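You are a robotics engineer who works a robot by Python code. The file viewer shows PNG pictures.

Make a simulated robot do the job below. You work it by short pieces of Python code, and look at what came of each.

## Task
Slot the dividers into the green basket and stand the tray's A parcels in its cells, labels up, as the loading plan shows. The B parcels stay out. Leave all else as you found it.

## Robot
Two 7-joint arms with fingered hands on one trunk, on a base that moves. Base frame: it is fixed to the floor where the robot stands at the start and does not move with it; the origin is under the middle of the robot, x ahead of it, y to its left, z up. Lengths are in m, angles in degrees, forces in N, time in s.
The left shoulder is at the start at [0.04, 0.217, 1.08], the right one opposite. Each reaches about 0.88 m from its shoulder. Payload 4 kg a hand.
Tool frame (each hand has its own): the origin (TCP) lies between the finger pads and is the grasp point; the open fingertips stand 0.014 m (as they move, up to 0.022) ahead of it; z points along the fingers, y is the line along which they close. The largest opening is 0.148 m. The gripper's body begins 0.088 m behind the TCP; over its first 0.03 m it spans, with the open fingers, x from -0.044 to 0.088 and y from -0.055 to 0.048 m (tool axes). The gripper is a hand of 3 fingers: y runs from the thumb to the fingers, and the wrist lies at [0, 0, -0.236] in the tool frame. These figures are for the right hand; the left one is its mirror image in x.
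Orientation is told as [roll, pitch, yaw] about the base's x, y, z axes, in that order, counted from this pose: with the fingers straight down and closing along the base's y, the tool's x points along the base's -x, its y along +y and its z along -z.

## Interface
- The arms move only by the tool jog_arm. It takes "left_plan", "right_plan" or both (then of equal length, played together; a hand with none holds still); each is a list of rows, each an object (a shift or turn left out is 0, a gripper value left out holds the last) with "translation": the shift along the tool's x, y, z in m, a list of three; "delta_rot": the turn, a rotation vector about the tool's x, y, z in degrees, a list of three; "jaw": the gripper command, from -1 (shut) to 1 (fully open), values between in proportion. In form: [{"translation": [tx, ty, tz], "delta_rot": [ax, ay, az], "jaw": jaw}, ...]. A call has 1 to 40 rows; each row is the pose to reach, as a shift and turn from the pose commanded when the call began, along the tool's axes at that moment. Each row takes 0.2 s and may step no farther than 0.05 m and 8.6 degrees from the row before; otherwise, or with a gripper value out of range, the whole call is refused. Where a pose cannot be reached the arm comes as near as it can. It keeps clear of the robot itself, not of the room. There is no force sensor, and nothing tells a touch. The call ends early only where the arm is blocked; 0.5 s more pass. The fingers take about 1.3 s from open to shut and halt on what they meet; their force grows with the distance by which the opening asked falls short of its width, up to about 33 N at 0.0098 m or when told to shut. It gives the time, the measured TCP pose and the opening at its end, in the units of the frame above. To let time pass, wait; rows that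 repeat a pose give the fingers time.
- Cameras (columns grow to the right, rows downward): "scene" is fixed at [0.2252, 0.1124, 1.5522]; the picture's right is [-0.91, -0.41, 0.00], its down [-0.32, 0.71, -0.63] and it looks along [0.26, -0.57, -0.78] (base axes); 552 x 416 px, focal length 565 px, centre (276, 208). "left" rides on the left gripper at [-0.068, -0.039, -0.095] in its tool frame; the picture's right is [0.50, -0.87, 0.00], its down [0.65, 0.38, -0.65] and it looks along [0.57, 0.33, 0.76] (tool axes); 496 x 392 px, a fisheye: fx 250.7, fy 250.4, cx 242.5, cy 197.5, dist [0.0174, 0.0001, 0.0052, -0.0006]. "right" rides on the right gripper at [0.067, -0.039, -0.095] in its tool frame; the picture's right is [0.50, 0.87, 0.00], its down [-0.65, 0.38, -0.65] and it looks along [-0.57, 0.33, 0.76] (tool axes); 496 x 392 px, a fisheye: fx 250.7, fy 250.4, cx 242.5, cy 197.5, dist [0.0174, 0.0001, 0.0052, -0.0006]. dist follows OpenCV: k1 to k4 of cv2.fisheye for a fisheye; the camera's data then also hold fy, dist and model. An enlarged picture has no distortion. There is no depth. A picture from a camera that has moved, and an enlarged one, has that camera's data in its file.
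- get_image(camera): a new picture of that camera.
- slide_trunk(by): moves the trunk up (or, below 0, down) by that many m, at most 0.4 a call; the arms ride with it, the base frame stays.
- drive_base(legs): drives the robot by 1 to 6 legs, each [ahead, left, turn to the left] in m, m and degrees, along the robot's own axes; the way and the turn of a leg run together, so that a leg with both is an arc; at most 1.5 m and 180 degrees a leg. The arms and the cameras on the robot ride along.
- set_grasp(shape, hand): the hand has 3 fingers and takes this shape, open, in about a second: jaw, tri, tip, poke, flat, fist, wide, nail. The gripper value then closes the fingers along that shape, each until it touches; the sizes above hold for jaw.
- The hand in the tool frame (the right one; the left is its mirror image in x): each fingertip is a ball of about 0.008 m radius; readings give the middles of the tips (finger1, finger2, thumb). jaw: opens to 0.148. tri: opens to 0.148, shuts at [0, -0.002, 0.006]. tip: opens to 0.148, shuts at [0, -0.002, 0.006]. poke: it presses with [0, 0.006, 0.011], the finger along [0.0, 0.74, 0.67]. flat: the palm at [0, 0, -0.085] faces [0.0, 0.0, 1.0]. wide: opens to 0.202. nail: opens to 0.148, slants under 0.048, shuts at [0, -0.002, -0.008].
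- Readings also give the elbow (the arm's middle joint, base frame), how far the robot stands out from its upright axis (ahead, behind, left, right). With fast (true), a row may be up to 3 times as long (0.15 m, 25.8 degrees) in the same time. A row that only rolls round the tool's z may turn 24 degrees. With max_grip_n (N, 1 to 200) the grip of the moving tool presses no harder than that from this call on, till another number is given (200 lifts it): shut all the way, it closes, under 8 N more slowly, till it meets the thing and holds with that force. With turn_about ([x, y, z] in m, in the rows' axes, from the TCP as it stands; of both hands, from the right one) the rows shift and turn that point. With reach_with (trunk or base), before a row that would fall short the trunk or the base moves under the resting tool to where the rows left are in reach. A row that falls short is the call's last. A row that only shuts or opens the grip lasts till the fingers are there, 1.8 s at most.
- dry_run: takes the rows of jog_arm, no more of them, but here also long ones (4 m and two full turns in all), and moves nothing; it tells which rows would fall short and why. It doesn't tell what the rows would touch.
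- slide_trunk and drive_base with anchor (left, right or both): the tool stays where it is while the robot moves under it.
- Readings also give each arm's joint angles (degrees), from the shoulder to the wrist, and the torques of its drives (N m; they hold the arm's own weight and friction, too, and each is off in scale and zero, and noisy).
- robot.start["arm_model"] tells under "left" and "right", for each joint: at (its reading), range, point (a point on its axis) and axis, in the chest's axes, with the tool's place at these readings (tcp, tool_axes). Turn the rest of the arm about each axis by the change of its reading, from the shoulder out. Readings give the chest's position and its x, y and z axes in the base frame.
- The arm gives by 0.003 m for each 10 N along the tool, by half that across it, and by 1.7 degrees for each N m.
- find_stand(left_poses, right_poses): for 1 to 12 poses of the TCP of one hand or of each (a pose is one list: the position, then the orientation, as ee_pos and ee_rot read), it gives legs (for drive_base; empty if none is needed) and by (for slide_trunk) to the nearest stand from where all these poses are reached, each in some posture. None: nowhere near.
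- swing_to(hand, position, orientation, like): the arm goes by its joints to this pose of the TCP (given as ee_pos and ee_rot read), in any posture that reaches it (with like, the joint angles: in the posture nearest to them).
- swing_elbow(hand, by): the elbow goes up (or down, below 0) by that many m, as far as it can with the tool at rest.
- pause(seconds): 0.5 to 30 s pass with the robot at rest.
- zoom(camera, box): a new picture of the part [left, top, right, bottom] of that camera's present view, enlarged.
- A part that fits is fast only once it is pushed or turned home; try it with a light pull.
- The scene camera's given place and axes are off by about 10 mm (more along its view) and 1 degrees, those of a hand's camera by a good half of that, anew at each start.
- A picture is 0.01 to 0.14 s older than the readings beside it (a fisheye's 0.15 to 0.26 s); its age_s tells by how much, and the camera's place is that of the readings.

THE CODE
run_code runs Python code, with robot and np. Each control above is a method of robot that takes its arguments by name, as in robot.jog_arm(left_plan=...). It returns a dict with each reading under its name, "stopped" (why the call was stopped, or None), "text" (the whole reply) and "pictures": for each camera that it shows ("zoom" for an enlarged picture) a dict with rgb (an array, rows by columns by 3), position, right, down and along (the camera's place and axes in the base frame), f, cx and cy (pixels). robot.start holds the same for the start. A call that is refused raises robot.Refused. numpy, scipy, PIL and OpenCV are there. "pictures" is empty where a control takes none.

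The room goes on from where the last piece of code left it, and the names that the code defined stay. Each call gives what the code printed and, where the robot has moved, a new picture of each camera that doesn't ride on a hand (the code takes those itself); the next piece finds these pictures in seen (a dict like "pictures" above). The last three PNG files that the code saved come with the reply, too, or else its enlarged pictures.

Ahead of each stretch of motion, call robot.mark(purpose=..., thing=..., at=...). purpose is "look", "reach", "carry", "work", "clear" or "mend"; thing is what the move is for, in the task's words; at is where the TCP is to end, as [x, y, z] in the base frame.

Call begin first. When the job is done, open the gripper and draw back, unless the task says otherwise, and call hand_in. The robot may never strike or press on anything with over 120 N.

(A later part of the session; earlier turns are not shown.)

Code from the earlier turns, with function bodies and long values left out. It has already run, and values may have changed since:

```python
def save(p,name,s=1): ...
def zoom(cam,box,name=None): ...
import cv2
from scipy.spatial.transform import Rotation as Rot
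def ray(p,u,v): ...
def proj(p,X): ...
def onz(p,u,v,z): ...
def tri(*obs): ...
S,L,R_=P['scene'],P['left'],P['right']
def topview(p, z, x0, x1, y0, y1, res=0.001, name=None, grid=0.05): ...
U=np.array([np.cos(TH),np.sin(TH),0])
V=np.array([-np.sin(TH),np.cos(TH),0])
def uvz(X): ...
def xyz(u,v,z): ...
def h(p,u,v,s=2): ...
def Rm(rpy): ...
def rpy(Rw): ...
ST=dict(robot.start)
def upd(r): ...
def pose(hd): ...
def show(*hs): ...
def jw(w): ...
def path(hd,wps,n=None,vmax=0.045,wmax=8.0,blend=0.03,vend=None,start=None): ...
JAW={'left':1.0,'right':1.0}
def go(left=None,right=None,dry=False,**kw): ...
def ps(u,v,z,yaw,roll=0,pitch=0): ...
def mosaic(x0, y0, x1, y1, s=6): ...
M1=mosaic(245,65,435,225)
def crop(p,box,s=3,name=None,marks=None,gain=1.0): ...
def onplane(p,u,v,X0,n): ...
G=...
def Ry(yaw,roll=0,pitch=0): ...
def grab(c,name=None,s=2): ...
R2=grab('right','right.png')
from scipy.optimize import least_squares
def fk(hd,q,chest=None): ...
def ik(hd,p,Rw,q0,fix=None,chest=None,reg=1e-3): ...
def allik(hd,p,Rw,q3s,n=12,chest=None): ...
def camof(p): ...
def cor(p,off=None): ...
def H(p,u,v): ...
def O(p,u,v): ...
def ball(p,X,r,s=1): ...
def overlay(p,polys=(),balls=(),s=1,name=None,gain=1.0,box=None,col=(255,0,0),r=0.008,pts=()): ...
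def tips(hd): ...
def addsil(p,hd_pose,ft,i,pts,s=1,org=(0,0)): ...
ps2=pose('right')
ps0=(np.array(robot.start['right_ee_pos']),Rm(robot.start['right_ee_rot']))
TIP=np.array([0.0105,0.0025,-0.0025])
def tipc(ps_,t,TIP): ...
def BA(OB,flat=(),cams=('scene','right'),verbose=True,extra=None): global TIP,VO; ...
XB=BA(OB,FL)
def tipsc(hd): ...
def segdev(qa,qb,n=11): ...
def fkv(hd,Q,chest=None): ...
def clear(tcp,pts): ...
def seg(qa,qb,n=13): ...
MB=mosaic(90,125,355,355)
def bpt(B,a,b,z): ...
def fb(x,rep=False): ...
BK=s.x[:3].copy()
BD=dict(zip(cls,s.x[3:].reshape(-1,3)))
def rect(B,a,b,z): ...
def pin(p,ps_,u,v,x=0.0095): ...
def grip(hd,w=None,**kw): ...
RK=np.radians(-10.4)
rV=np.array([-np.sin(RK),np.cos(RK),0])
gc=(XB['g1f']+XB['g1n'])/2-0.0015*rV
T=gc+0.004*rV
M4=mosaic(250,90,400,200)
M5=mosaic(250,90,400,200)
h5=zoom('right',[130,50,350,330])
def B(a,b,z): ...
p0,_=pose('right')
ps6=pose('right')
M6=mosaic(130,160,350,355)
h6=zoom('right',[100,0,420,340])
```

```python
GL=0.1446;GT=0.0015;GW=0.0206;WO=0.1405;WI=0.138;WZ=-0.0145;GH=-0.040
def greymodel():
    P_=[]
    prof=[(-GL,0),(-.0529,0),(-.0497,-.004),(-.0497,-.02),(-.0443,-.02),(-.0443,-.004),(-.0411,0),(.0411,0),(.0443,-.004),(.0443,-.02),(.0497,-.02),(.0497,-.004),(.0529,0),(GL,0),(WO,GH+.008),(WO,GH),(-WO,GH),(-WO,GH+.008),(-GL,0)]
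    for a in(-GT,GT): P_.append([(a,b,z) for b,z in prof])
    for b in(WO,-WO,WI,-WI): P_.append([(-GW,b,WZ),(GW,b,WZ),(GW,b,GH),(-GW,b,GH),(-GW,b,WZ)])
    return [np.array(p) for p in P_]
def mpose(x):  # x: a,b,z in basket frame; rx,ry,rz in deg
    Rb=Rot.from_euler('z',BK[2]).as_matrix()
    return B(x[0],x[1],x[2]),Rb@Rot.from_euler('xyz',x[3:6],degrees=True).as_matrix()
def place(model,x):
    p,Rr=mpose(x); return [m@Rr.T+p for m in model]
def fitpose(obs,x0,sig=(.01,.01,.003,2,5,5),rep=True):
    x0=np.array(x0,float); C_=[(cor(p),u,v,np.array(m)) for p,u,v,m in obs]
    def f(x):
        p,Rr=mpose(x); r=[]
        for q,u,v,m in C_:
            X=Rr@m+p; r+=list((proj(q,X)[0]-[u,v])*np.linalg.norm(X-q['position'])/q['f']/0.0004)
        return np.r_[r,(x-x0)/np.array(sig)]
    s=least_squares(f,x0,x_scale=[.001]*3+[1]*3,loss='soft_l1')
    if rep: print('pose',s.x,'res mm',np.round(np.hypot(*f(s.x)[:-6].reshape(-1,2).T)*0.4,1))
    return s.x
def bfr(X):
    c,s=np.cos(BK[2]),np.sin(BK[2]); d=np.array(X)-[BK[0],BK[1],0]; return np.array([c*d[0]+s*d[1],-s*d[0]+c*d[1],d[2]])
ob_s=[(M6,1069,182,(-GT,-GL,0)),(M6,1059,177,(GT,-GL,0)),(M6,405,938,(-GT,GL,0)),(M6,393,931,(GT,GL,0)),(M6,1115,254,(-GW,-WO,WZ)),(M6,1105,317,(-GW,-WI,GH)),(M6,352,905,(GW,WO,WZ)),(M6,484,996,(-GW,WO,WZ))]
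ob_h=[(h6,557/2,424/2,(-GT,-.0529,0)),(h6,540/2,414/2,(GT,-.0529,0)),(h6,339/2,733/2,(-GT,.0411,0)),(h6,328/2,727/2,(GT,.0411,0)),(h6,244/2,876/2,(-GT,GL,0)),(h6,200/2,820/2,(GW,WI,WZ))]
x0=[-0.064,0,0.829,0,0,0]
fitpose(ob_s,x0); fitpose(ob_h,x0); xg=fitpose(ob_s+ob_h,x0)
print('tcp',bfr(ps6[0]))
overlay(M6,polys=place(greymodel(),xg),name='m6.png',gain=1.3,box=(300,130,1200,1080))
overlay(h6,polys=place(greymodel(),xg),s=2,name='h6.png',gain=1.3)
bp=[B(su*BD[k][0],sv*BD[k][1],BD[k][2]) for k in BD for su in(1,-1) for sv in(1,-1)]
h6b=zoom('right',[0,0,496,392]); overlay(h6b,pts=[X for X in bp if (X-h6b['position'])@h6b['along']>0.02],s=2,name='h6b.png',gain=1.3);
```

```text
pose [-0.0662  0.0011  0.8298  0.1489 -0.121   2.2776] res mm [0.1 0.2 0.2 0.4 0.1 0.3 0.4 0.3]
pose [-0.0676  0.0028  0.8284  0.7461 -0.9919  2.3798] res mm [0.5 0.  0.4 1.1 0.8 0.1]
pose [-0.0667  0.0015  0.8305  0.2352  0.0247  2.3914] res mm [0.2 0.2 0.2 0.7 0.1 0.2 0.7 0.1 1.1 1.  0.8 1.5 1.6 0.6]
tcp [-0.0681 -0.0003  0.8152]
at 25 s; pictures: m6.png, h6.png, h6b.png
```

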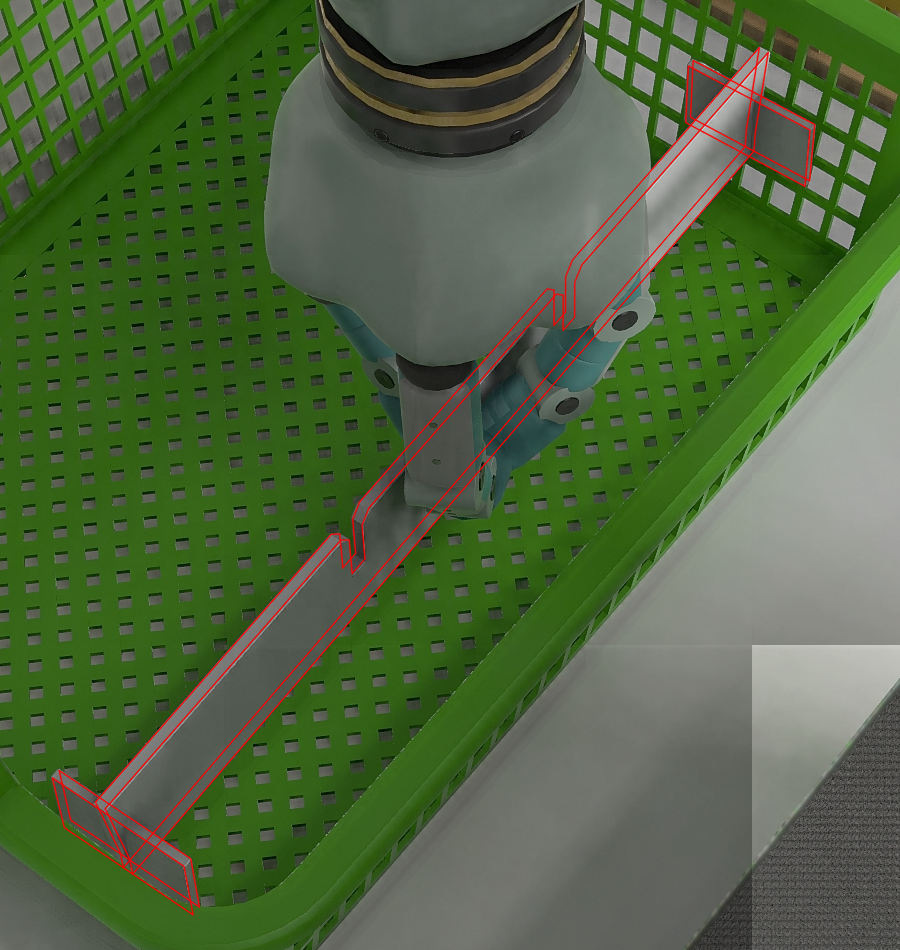

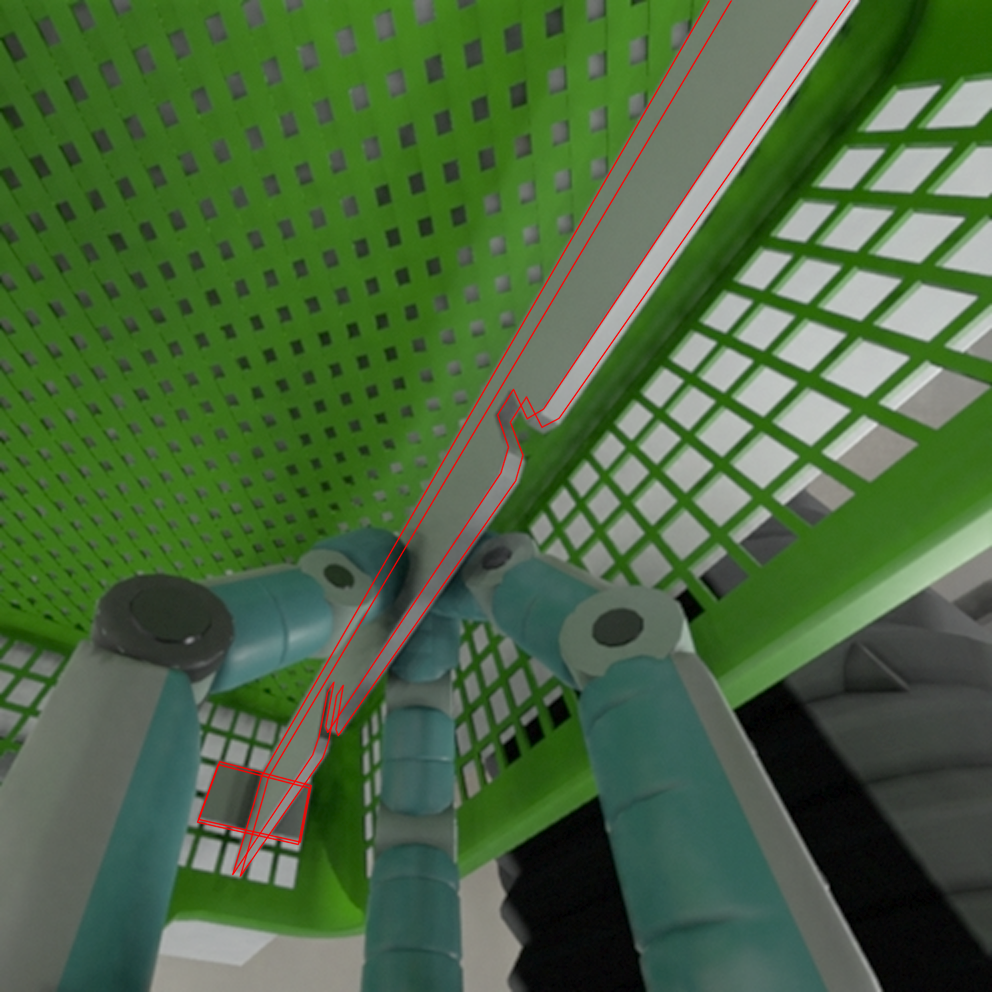

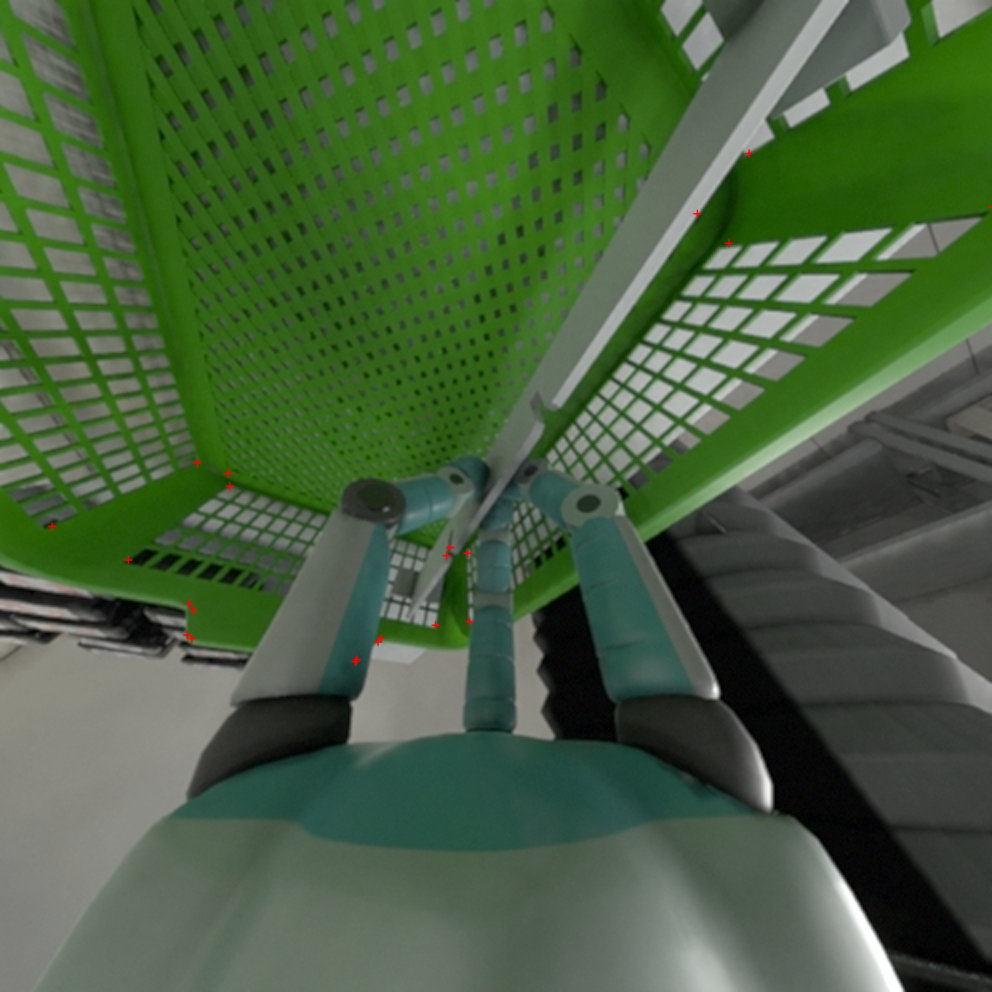

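```python
def rectb(p,z,a0,a1,b0,b1,res=0.0005):
    q=cor(p); A,Bb=np.meshgrid(np.arange(a1,a0,-res),np.arange(b1,b0,-res),indexing='ij')
    c,s=np.cos(BK[2]),np.sin(BK[2]); X=np.stack([BK[0]+c*A-s*Bb,BK[1]+s*A+c*Bb,np.full(A.shape,z)],-1)
    uv=(proj(q,X.reshape(-1,3)).reshape(A.shape+(2,))-0.5).astype(np.float32)
    return cv2.remap(np.ascontiguousarray(q['rgb']).astype(np.uint8),uv[...,0],uv[...,1],cv2.INTER_LINEAR)
def holes(im):
    im=im.astype(float); g=(im[...,1]-im[...,2])/(im[...,1]+5); g=cv2.GaussianBlur(g,(0,0),1.5); return g-cv2.GaussianBlur(g,(0,0),10)
for z in np.arange(0.746,0.766,0.0015):
    A=holes(rectb(MB,z,-0.03,0.04,-0.08,0.03)); Bq=holes(rectb(h6,z,-0.03,0.04,-0.08,0.03))
    m=cv2.matchTemplate(A.astype(np.float32),Bq[8:-8,8:-8].astype(np.float32),cv2.TM_CCOEFF_NORMED); i=np.unravel_index(m.argmax(),m.shape)
    print(round(z,4),round(float(m[8,8]),2),round(float(m.max()),2),(np.array(i)-8)*0.5)
```

```text
0.746 -0.23 0.57 [4. 0.]
0.7475 -0.3 0.61 [ 4. -1.]
0.749 -0.25 0.72 [-1.  4.]
0.7505 -0.03 0.78 [-0.5  3. ]
0.752 0.37 0.81 [0. 2.]
0.7535 0.76 0.83 [0.  0.5]
0.755 0.78 0.84 [ 0.5 -0.5]
0.7565 0.41 0.81 [ 1.  -1.5]
0.758 -0.01 0.76 [ 1.  -2.5]
0.7595 -0.24 0.69 [ 1.5 -3.5]
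0.761 -0.26 0.61 [-4.  1.]
0.7625 -0.19 0.52 [-3.5  0. ]
0.764 -0.07 0.43 [-3.5 -1. ]
0.7655 0.02 0.34 [-3. -2.]
at 25 s; pictures: none, as the robot has not moved
```

```python
FZ=0.755; PIT=0.0431
def tcp_for(hd,xnow,xt):
    p,Rw=pose(hd); po,Ro=mpose(xnow); pt,Rt=mpose(xt); dR=Rt@Ro.T
    return pt+dR@(p-po),dR@Rw
xn=np.array([-0.0665,0.0013,0.830,0,0,2.35])
pt,Rt=tcp_for('right',xn,[-1.5*PIT,0,FZ+0.040,0,0,0])
go(right=[(pt+[0,0,0.015],Rt,None,0.015),(pt,None,None,0.010)]); show('right'); print(pt,rpy(Rt),ST['right_fingertips'])
M7=mosaic(175,175,325,345)
overlay(M7,polys=place(greymodel(),[-1.5*PIT,0,FZ+0.040,0,0,0]),name='m7.png',gain=1.3)
h7=zoom('right',[100,0,420,340]); overlay(h7,polys=place(greymodel(),[-1.5*PIT,0,FZ+0.040,0,0,0]),s=2,name='h7.png',gain=1.3);
```

```text
right xyz [0.4642, -0.326, 0.7811] uvz [ 0.523  -0.2196  0.7811] rot [0.2, 0.1, 75.4] w 0.0039 q [92.9, 28.9, -106.7, 120.2, -122.3, 90.0, 67.4] elbow [ 0.4947 -0.4879  1.0903]
t 26.4 stopped None base [0.093, -0.1435, -12.1] chest [0.0983, -0.1432, 1.0819]
[ 0.4651 -0.3248  0.7802] [ 0.    0.   75.35] [[0.0061, 0.0042, 0.0045], [-0.004, 0.0037, 0.0035], [-0.0007, -0.0091, 0.005]]
at 26 s; pictures: scene, m7.png, h7.png
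```

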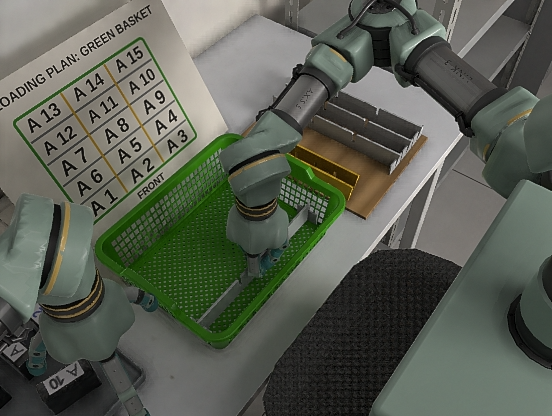

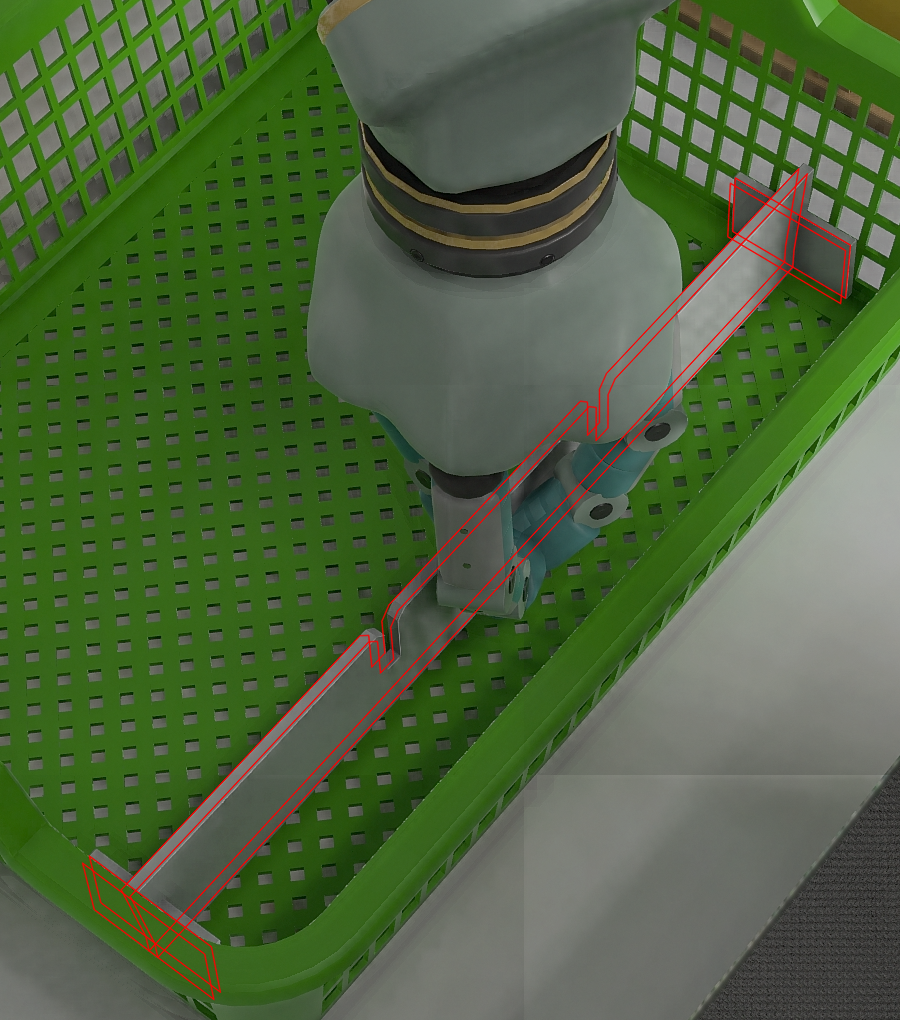

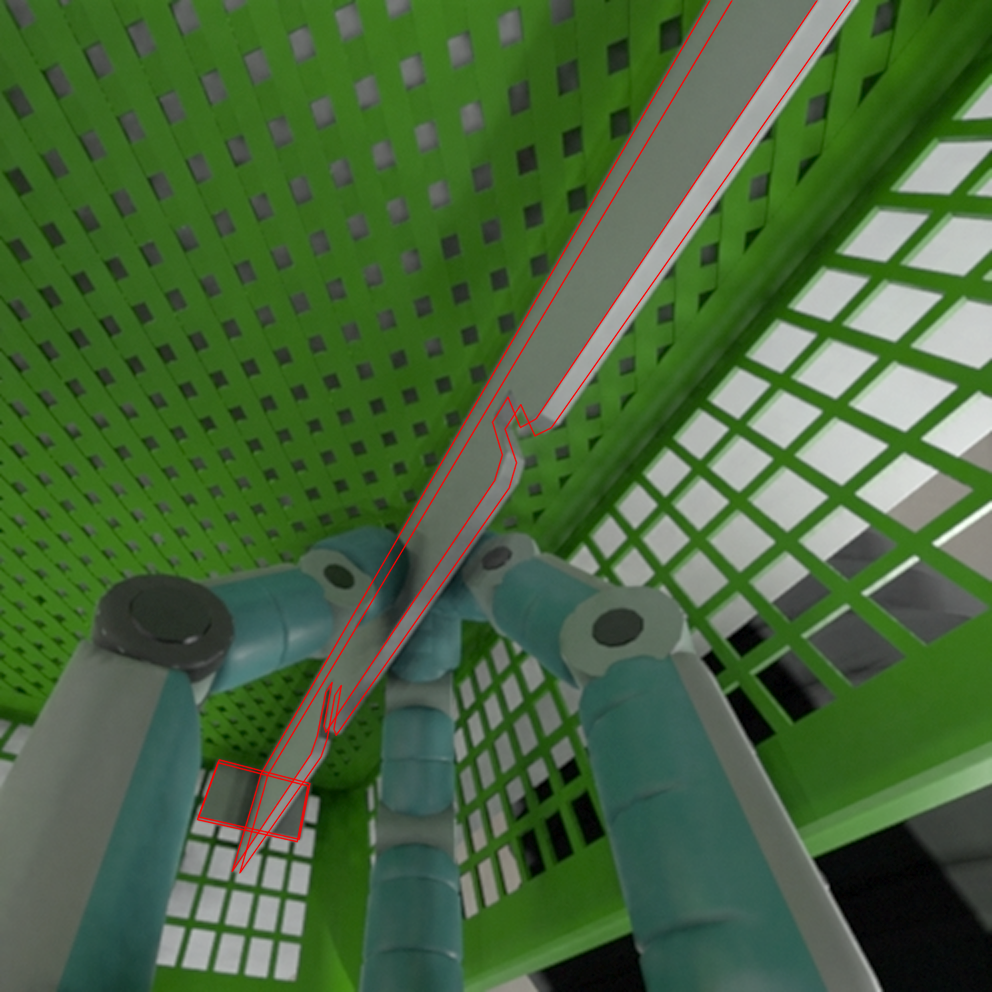

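```python
def rackpose(k):
    X=np.array([onz(cor(M1),*q,0.8008) for q in G[k]]); d=X[0]-X[-1]; d/=np.linalg.norm(d); n=np.array([-d[1],d[0],0])
    return (X[0]+X[-1])/2-0.0015*n,np.degrees(np.arctan2(d[1],d[0])),n
for k in G: c,y,n=rackpose(k); print(k,uvz(c),round(y,2))
p0,Rw=pose('right')
go(right=[(p0+0.0012*V+[0,0,-0.0015],None)],n=1)
robot.mark(purpose='clear',thing='grey divider',at=list(map(float,p0+[0,0,0.1])))
grip('right',0.03)
def reach_rack(k,flip=False,z=0.788):
    c,y,n=rackpose(k)
    if flip: y+=180; n=-n
    T=c+0.0035*n; T[2]=z
    p0,Rw=pose('right')
    robot.mark(purpose='reach',thing=('grey' if k[0]=='g' else 'yellow')+' divider',at=list(map(float,T)))
    up=p0.copy(); up[2]=0.895; ov=T.copy(); ov[2]=0.895
    go(right=[(p0+[0,0,0.035],None,None,0.025),(up,None),(ov,Ry(y)),(T+[0,0,0.04],None),(T,None,None,0.022)]); show('right'); print('aim',uvz(T),y)
    return T
T=reach_rack('g2')
M8=mosaic(175,85,420,345); overlay(M8,polys=place(greymodel(),[-1.5*PIT,0,FZ+0.040,0,0,0]),name='m8.png',gain=1.3)
R8=grab('right','right.png')
```

```text
g1 [ 0.5982 -0.5034  0.8008] -10.43
g2 [ 0.5997 -0.5491  0.8008] -10.32
g3 [ 0.6017 -0.596   0.8008] -10.31
g4 [ 0.6034 -0.6422  0.8008] -10.52
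y2 [ 0.6    -0.4611  0.8008] -10.19
y1 [ 0.5932 -0.4308  0.8008] -10.31
right xyz [0.4691, -0.6631, 0.7895] uvz [ 0.5996 -0.5479  0.7895] rot [0.0, -0.4, -10.4] w 0.0303 q [95.2, 65.0, -107.2, 95.2, -116.5, 91.6, 90.7] elbow [ 0.3453 -0.6552  1.0895]
t 33.2 stopped None base [0.093, -0.1435, -12.1] chest [0.0984, -0.1445, 1.0804]
aim [ 0.5996 -0.5456  0.788 ] -10.320830231743585
at 33 s; pictures: scene, m8.png, right.png
```

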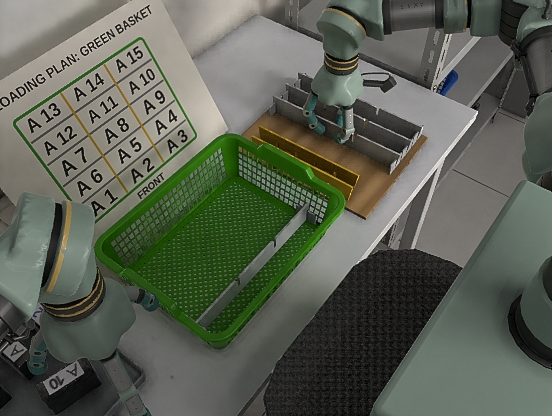

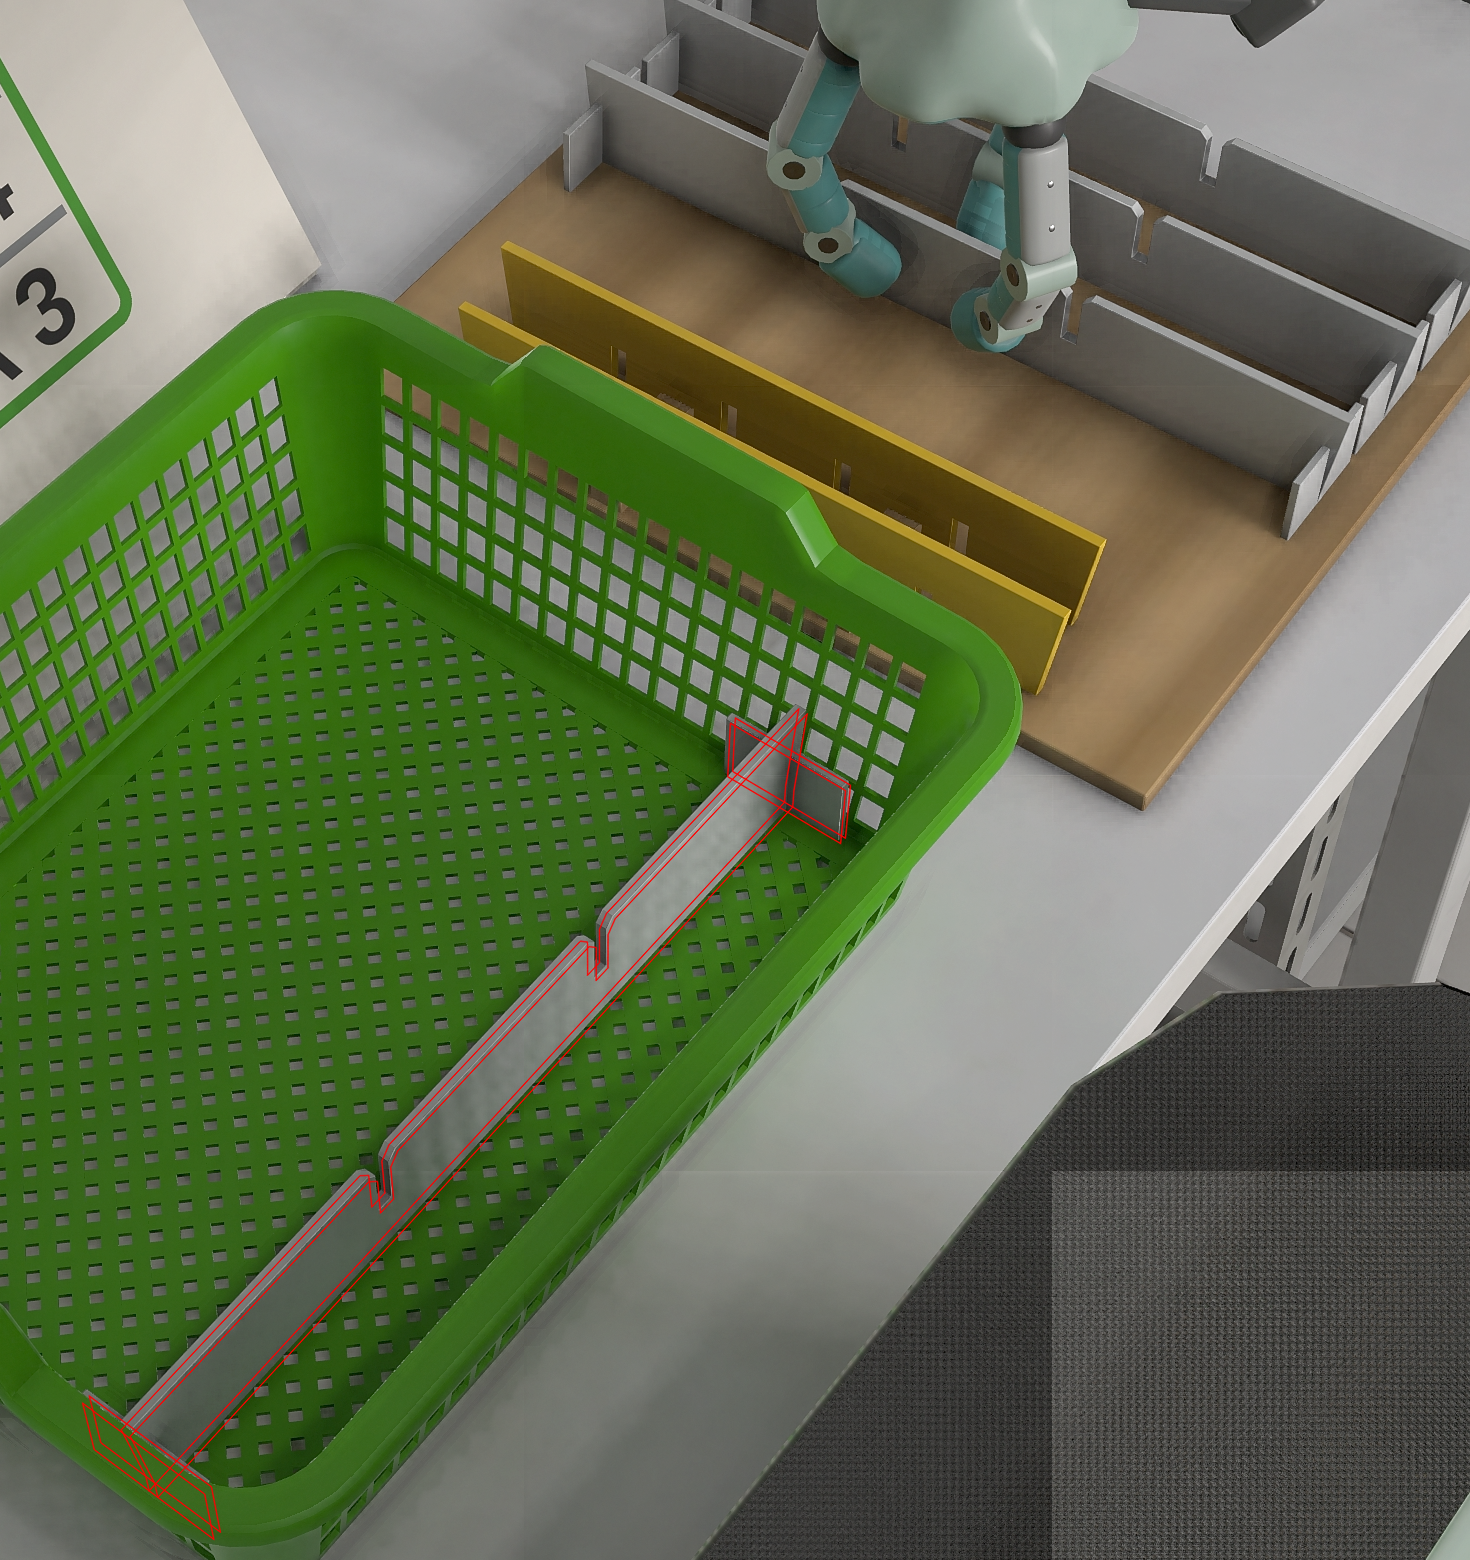

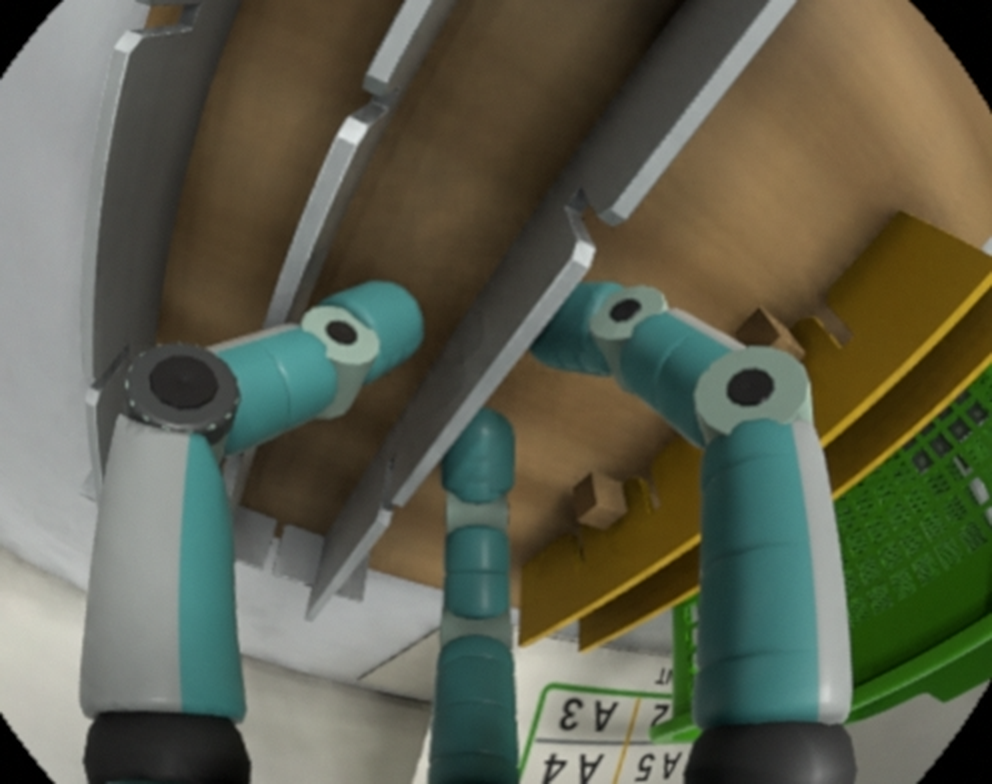

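```python
def carry_grey(a,yaw=76.5,zs=0.815,off=-0.002):
    p0,_=pose('right')
    robot.mark(purpose='carry',thing='grey divider',at=list(map(float,B(a+off,0,0.78))))
    go(right=[(p0+[0,0,0.04],None,None,0.02),(p0+[0,0,0.13],None),(B(a+off,0,0.917),Ry(yaw)),(B(a+off,0,0.86),None,None,0.035),(B(a+off,0,zs),None,None,0.025)]); show('right'); print(ST['right_fingertips'])
grip('right',max_grip_n=20); print(ST['right_fingertips'],ST['right_gripper_width'])
carry_grey(-0.5*PIT+0.002)
p,_=pose('right'); tb=bfr(p); x0=[tb[0]+0.0016,tb[1]+0.001,tb[2]+0.0125,0,0,0]
M9=mosaic(155,150,320,330); overlay(M9,name='m9.png',gain=1.3)
h9=zoom('right',[100,0,420,340]); overlay(h9,s=2,name='h9.png',gain=1.3);
```

```text
[[0.0075, 0.0056, 0.0047], [-0.0056, 0.005, 0.006], [0.0, -0.0106, 0.0053]] 0.0042
right xyz [0.5086, -0.3322, 0.8134] uvz [ 0.5677 -0.2162  0.8134] rot [0.2, 0.2, 76.2] w 0.0043 q [96.5, 27.7, -104.4, 110.8, -116.2, 92.4, 56.2] elbow [ 0.4995 -0.4812  1.1125]
t 40.0 stopped None base [0.093, -0.1435, -12.1] chest [0.0981, -0.1436, 1.0805]
[[0.0059, 0.006, 0.0033], [-0.0049, 0.0046, 0.0054], [0.0002, -0.009, 0.0047]]
at 40 s; pictures: scene, m9.png, h9.png
```

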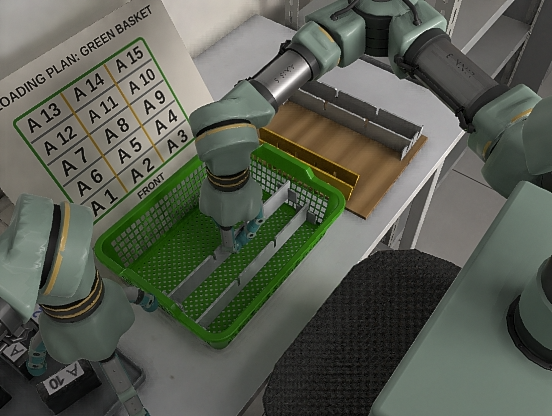

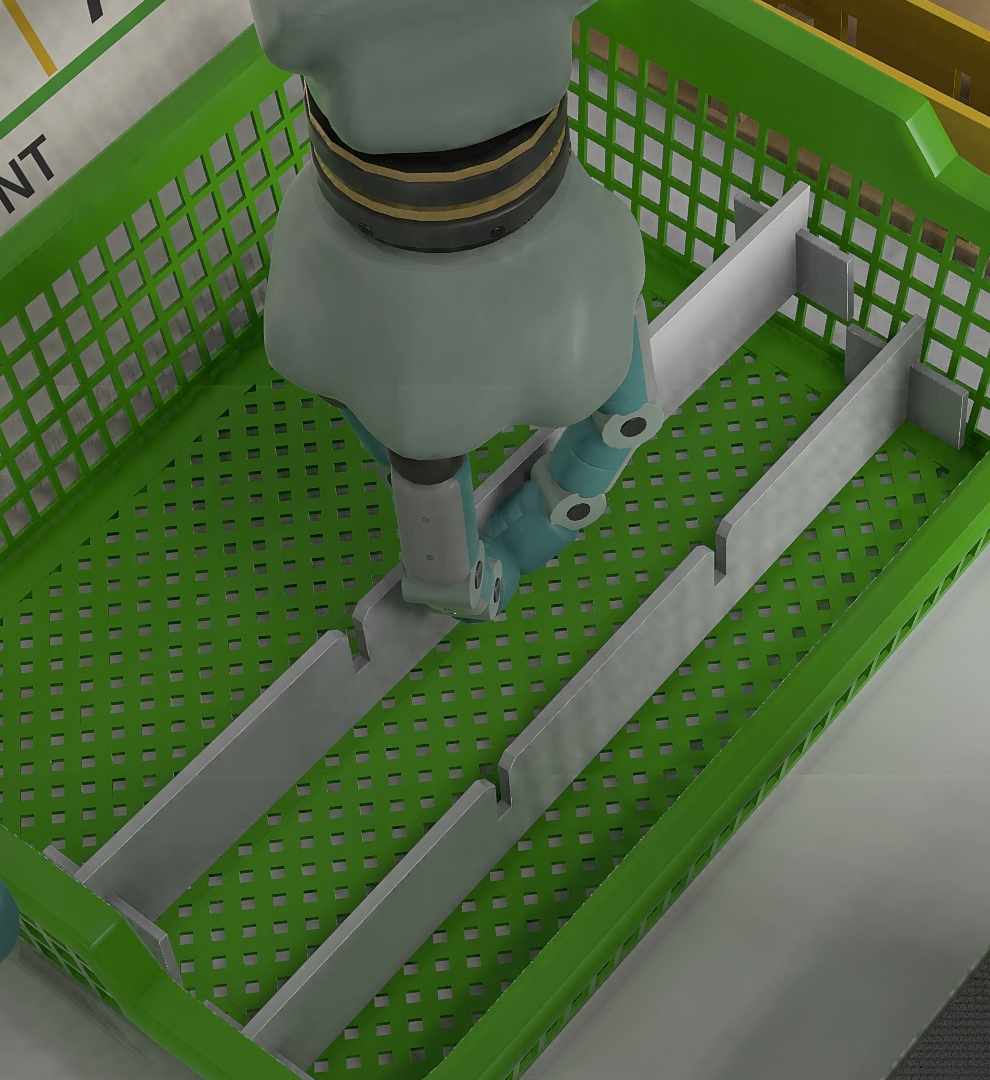

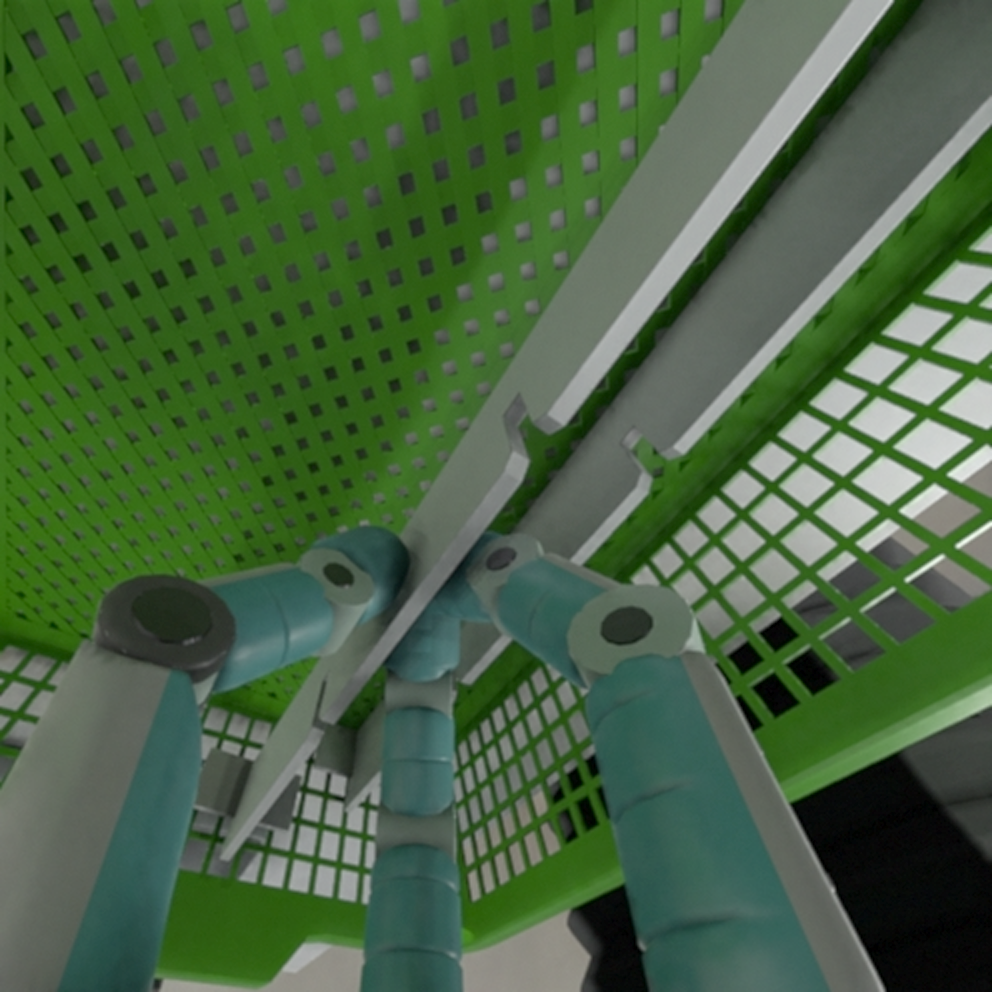

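```python
ob=[(M9,809,187,(-GT,-GL,0)),(M9,800,183,(GT,-GL,0)),(M9,85,884,(-GT,GL,0)),(M9,73,877,(GT,GL,0)),(M9,853,257,(-GW,-WO,WZ)),(M9,848,320,(-GW,-WI,GH)),(M9,42,851,(GW,WO,WZ)),(M9,158,940,(-GW,WO,WZ)),(M9,734,199,(GW,-WI,WZ))]
oh=[(h9,566/2,424/2,(-GT,-.0529,0)),(h9,549/2,413/2,(GT,-.0529,0)),(h9,333/2,725/2,(-GT,.0411,0)),(h9,322/2,719/2,(GT,.0411,0)),(h9,228/2,861/2,(-GT,GL,0)),(h9,212/2,749/2,(GW,WI,GH)),(h9,288/2,829/2,(-GW,WI,WZ))]
fitpose(ob,x0); fitpose(oh,x0); xg=fitpose(ob+oh,x0); print(tb)
ob1=[(M9,924,319,(-GT,-GL,0)),(M9,915,314,(GT,-GL,0)),(M9,968,391,(-GW,-WO,WZ)),(M9,958,449,(-GW,-WI,GH)),(M9,846,329,(GW,-WI,WZ)),(M9,480,781,(GT,.0529,0)),(M9,502,754,(GT,.0411,0)),(M9,698,546,(GT,-.0411,0)),(M9,719,520,(GT,-.0529,0)),
 (h9,681/2,457/2,(-GT,-.0529,0)),(h9,353/2,813/2,(-GT,GL,0)),(h9,352/2,777/2,(GT,WI,WZ))]
x1=fitpose(ob1,[-1.5*PIT,0,.795,0,0,0],sig=(.01,.01,.003,.05,.05,5))
overlay(M9,polys=place(greymodel(),xg)+place(greymodel(),x1),name='m9.png',gain=1.3)
overlay(h9,polys=place(greymodel(),xg)+place(greymodel(),x1),s=2,name='h9.png',gain=1.3);
```

```text
pose [-0.0182  0.0011  0.8251 -0.6326  1.5607 -1.5828] res mm [0.2 0.4 0.8 0.4 0.5 0.4 0.5 0.6 0.4]
pose [-0.019   0.0023  0.8248 -0.3979  0.9777 -1.3783] res mm [0.4 0.2 0.2 0.5 0.  0.8 0.5]
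pose [-0.0187  0.0016  0.8257 -0.6226  1.4706 -1.4716] res mm [0.2 0.4 0.5 0.4 0.6 0.4 1.  1.1 0.3 0.5 0.7 0.2 0.6 0.5 1.  0.7]
[-0.0222  0.0005  0.8134]
pose [-0.0629 -0.0007  0.7946 -0.057   0.0005  0.0273] res mm [0.3 0.3 0.4 0.4 0.2 0.9 1.3 0.5 1.1 2.1 1.2 1. ]
at 40 s; pictures: m9.png, h9.png
```

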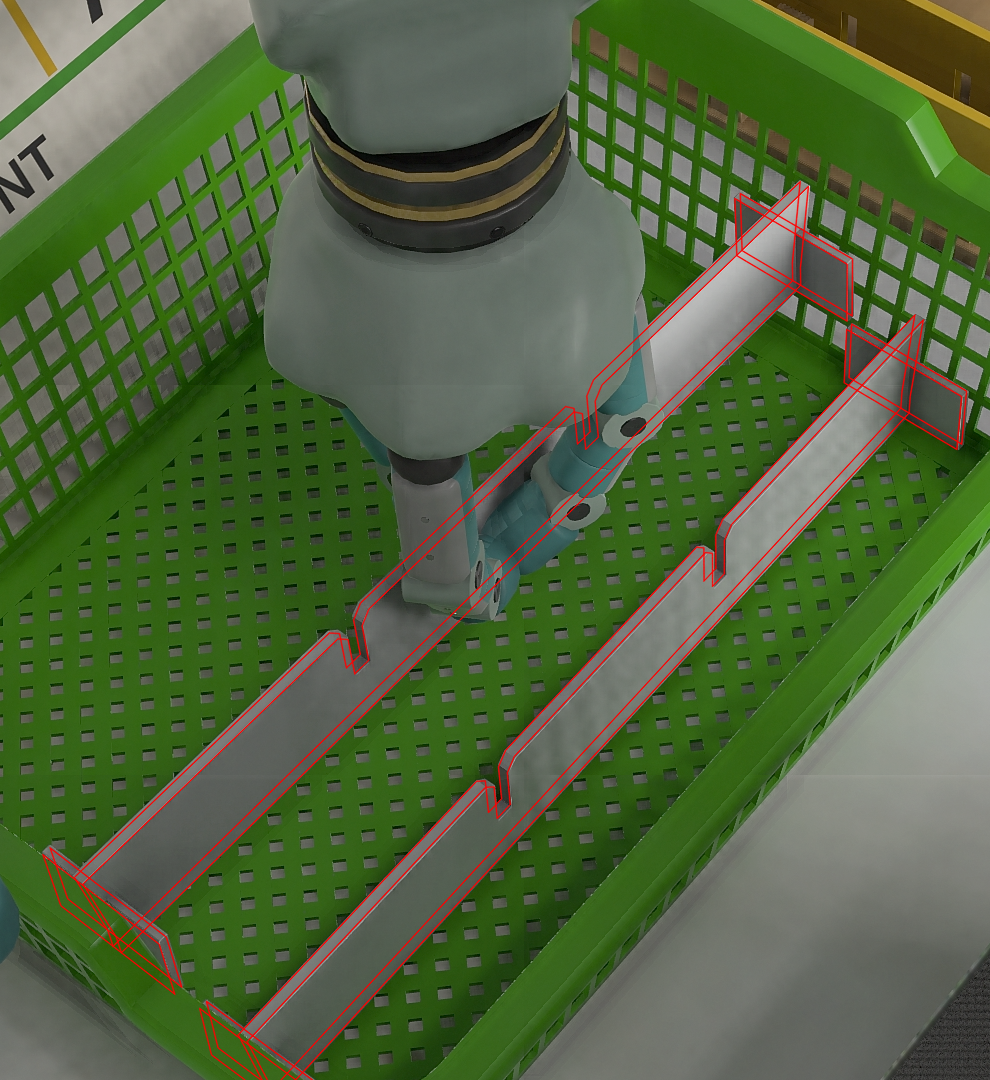

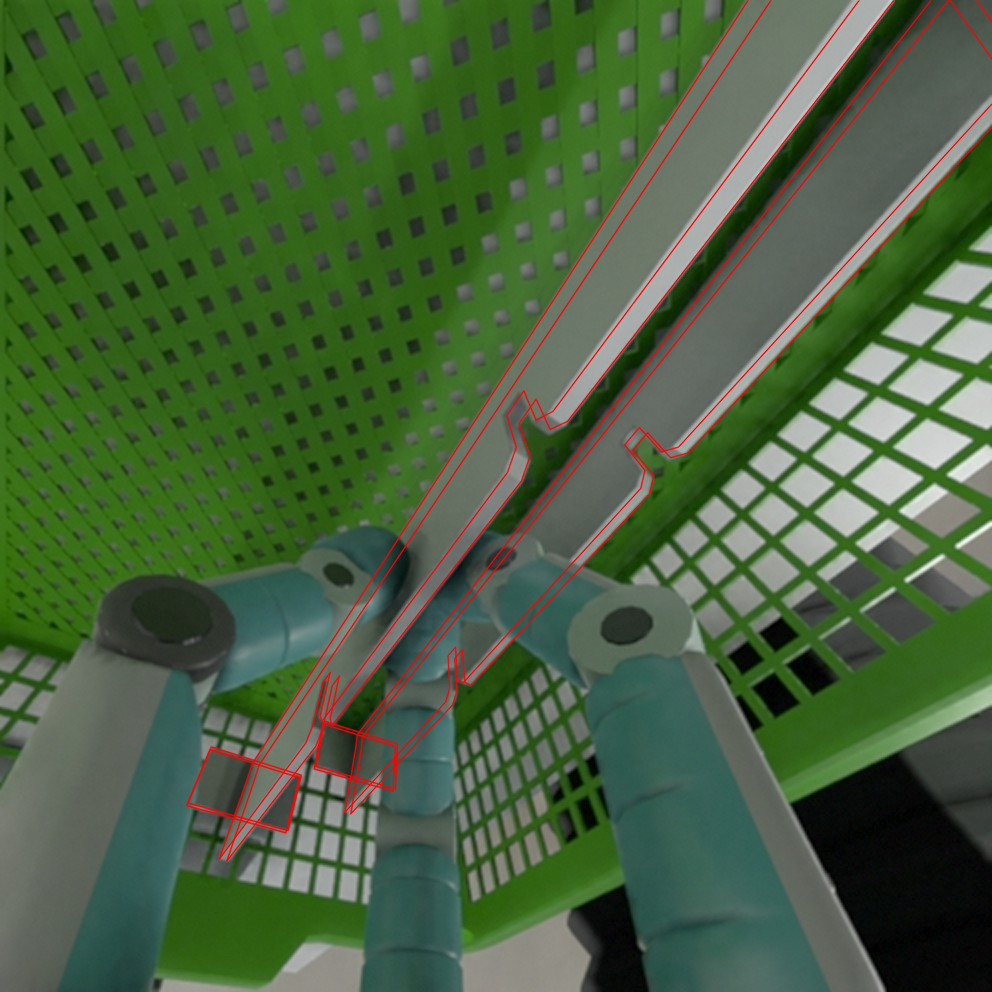

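```python
def set_grey(xn,a,b=-0.0004,side=0.003):
    pt,Rt=tcp_for('right',xn,[a,b,FZ+0.0395,0,0,0])
    go(right=[(pt+side*U+[0,0,0.026],Rt,None,0.006),(pt+side*U+[0,0,0.003],None,None,0.012),(pt,None,None,0.003)]); show('right'); print('aim',uvz(pt),rpy(Rt),ST['right_fingertips'])
    print('left to go',bfr(pt)-bfr(pose('right')[0]))
    return pt,Rt
xg2=np.array([-0.0184,0.0013,0.8255,-0.62,1.4,-1.5])
pt,Rt=set_grey(xg2,-0.0202)
xt=[-0.0202,-0.0004,FZ+0.0395,0,0,0]
M10=mosaic(155,160,320,335); overlay(M10,polys=place(greymodel(),xt),name='m9.png',gain=1.3)
h10=zoom('right',[100,0,420,340]); overlay(h10,polys=place(greymodel(),xt),s=2,name='h9.png',gain=1.3);
```

```text
right xyz [0.5088, -0.3331, 0.7837] uvz [ 0.5681 -0.2171  0.7837] rot [-1.2, -0.5, 77.8] w 0.0043 q [93.3, 28.1, -105.9, 111.8, -120.4, 89.3, 57.6] elbow [ 0.4992 -0.4818  1.0906]
t 41.5 stopped None base [0.093, -0.1435, -12.1] chest [0.0981, -0.1437, 1.0805]
aim [ 0.5662 -0.2179  0.7823] [-1.1999 -0.4202 77.6951] [[0.0059, 0.006, 0.0033], [-0.0049, 0.0046, 0.0054], [0.0002, -0.009, 0.0047]]
left to go [-0.0019 -0.0008 -0.0014]
at 41 s; pictures: scene, m9.png, h9.png
```

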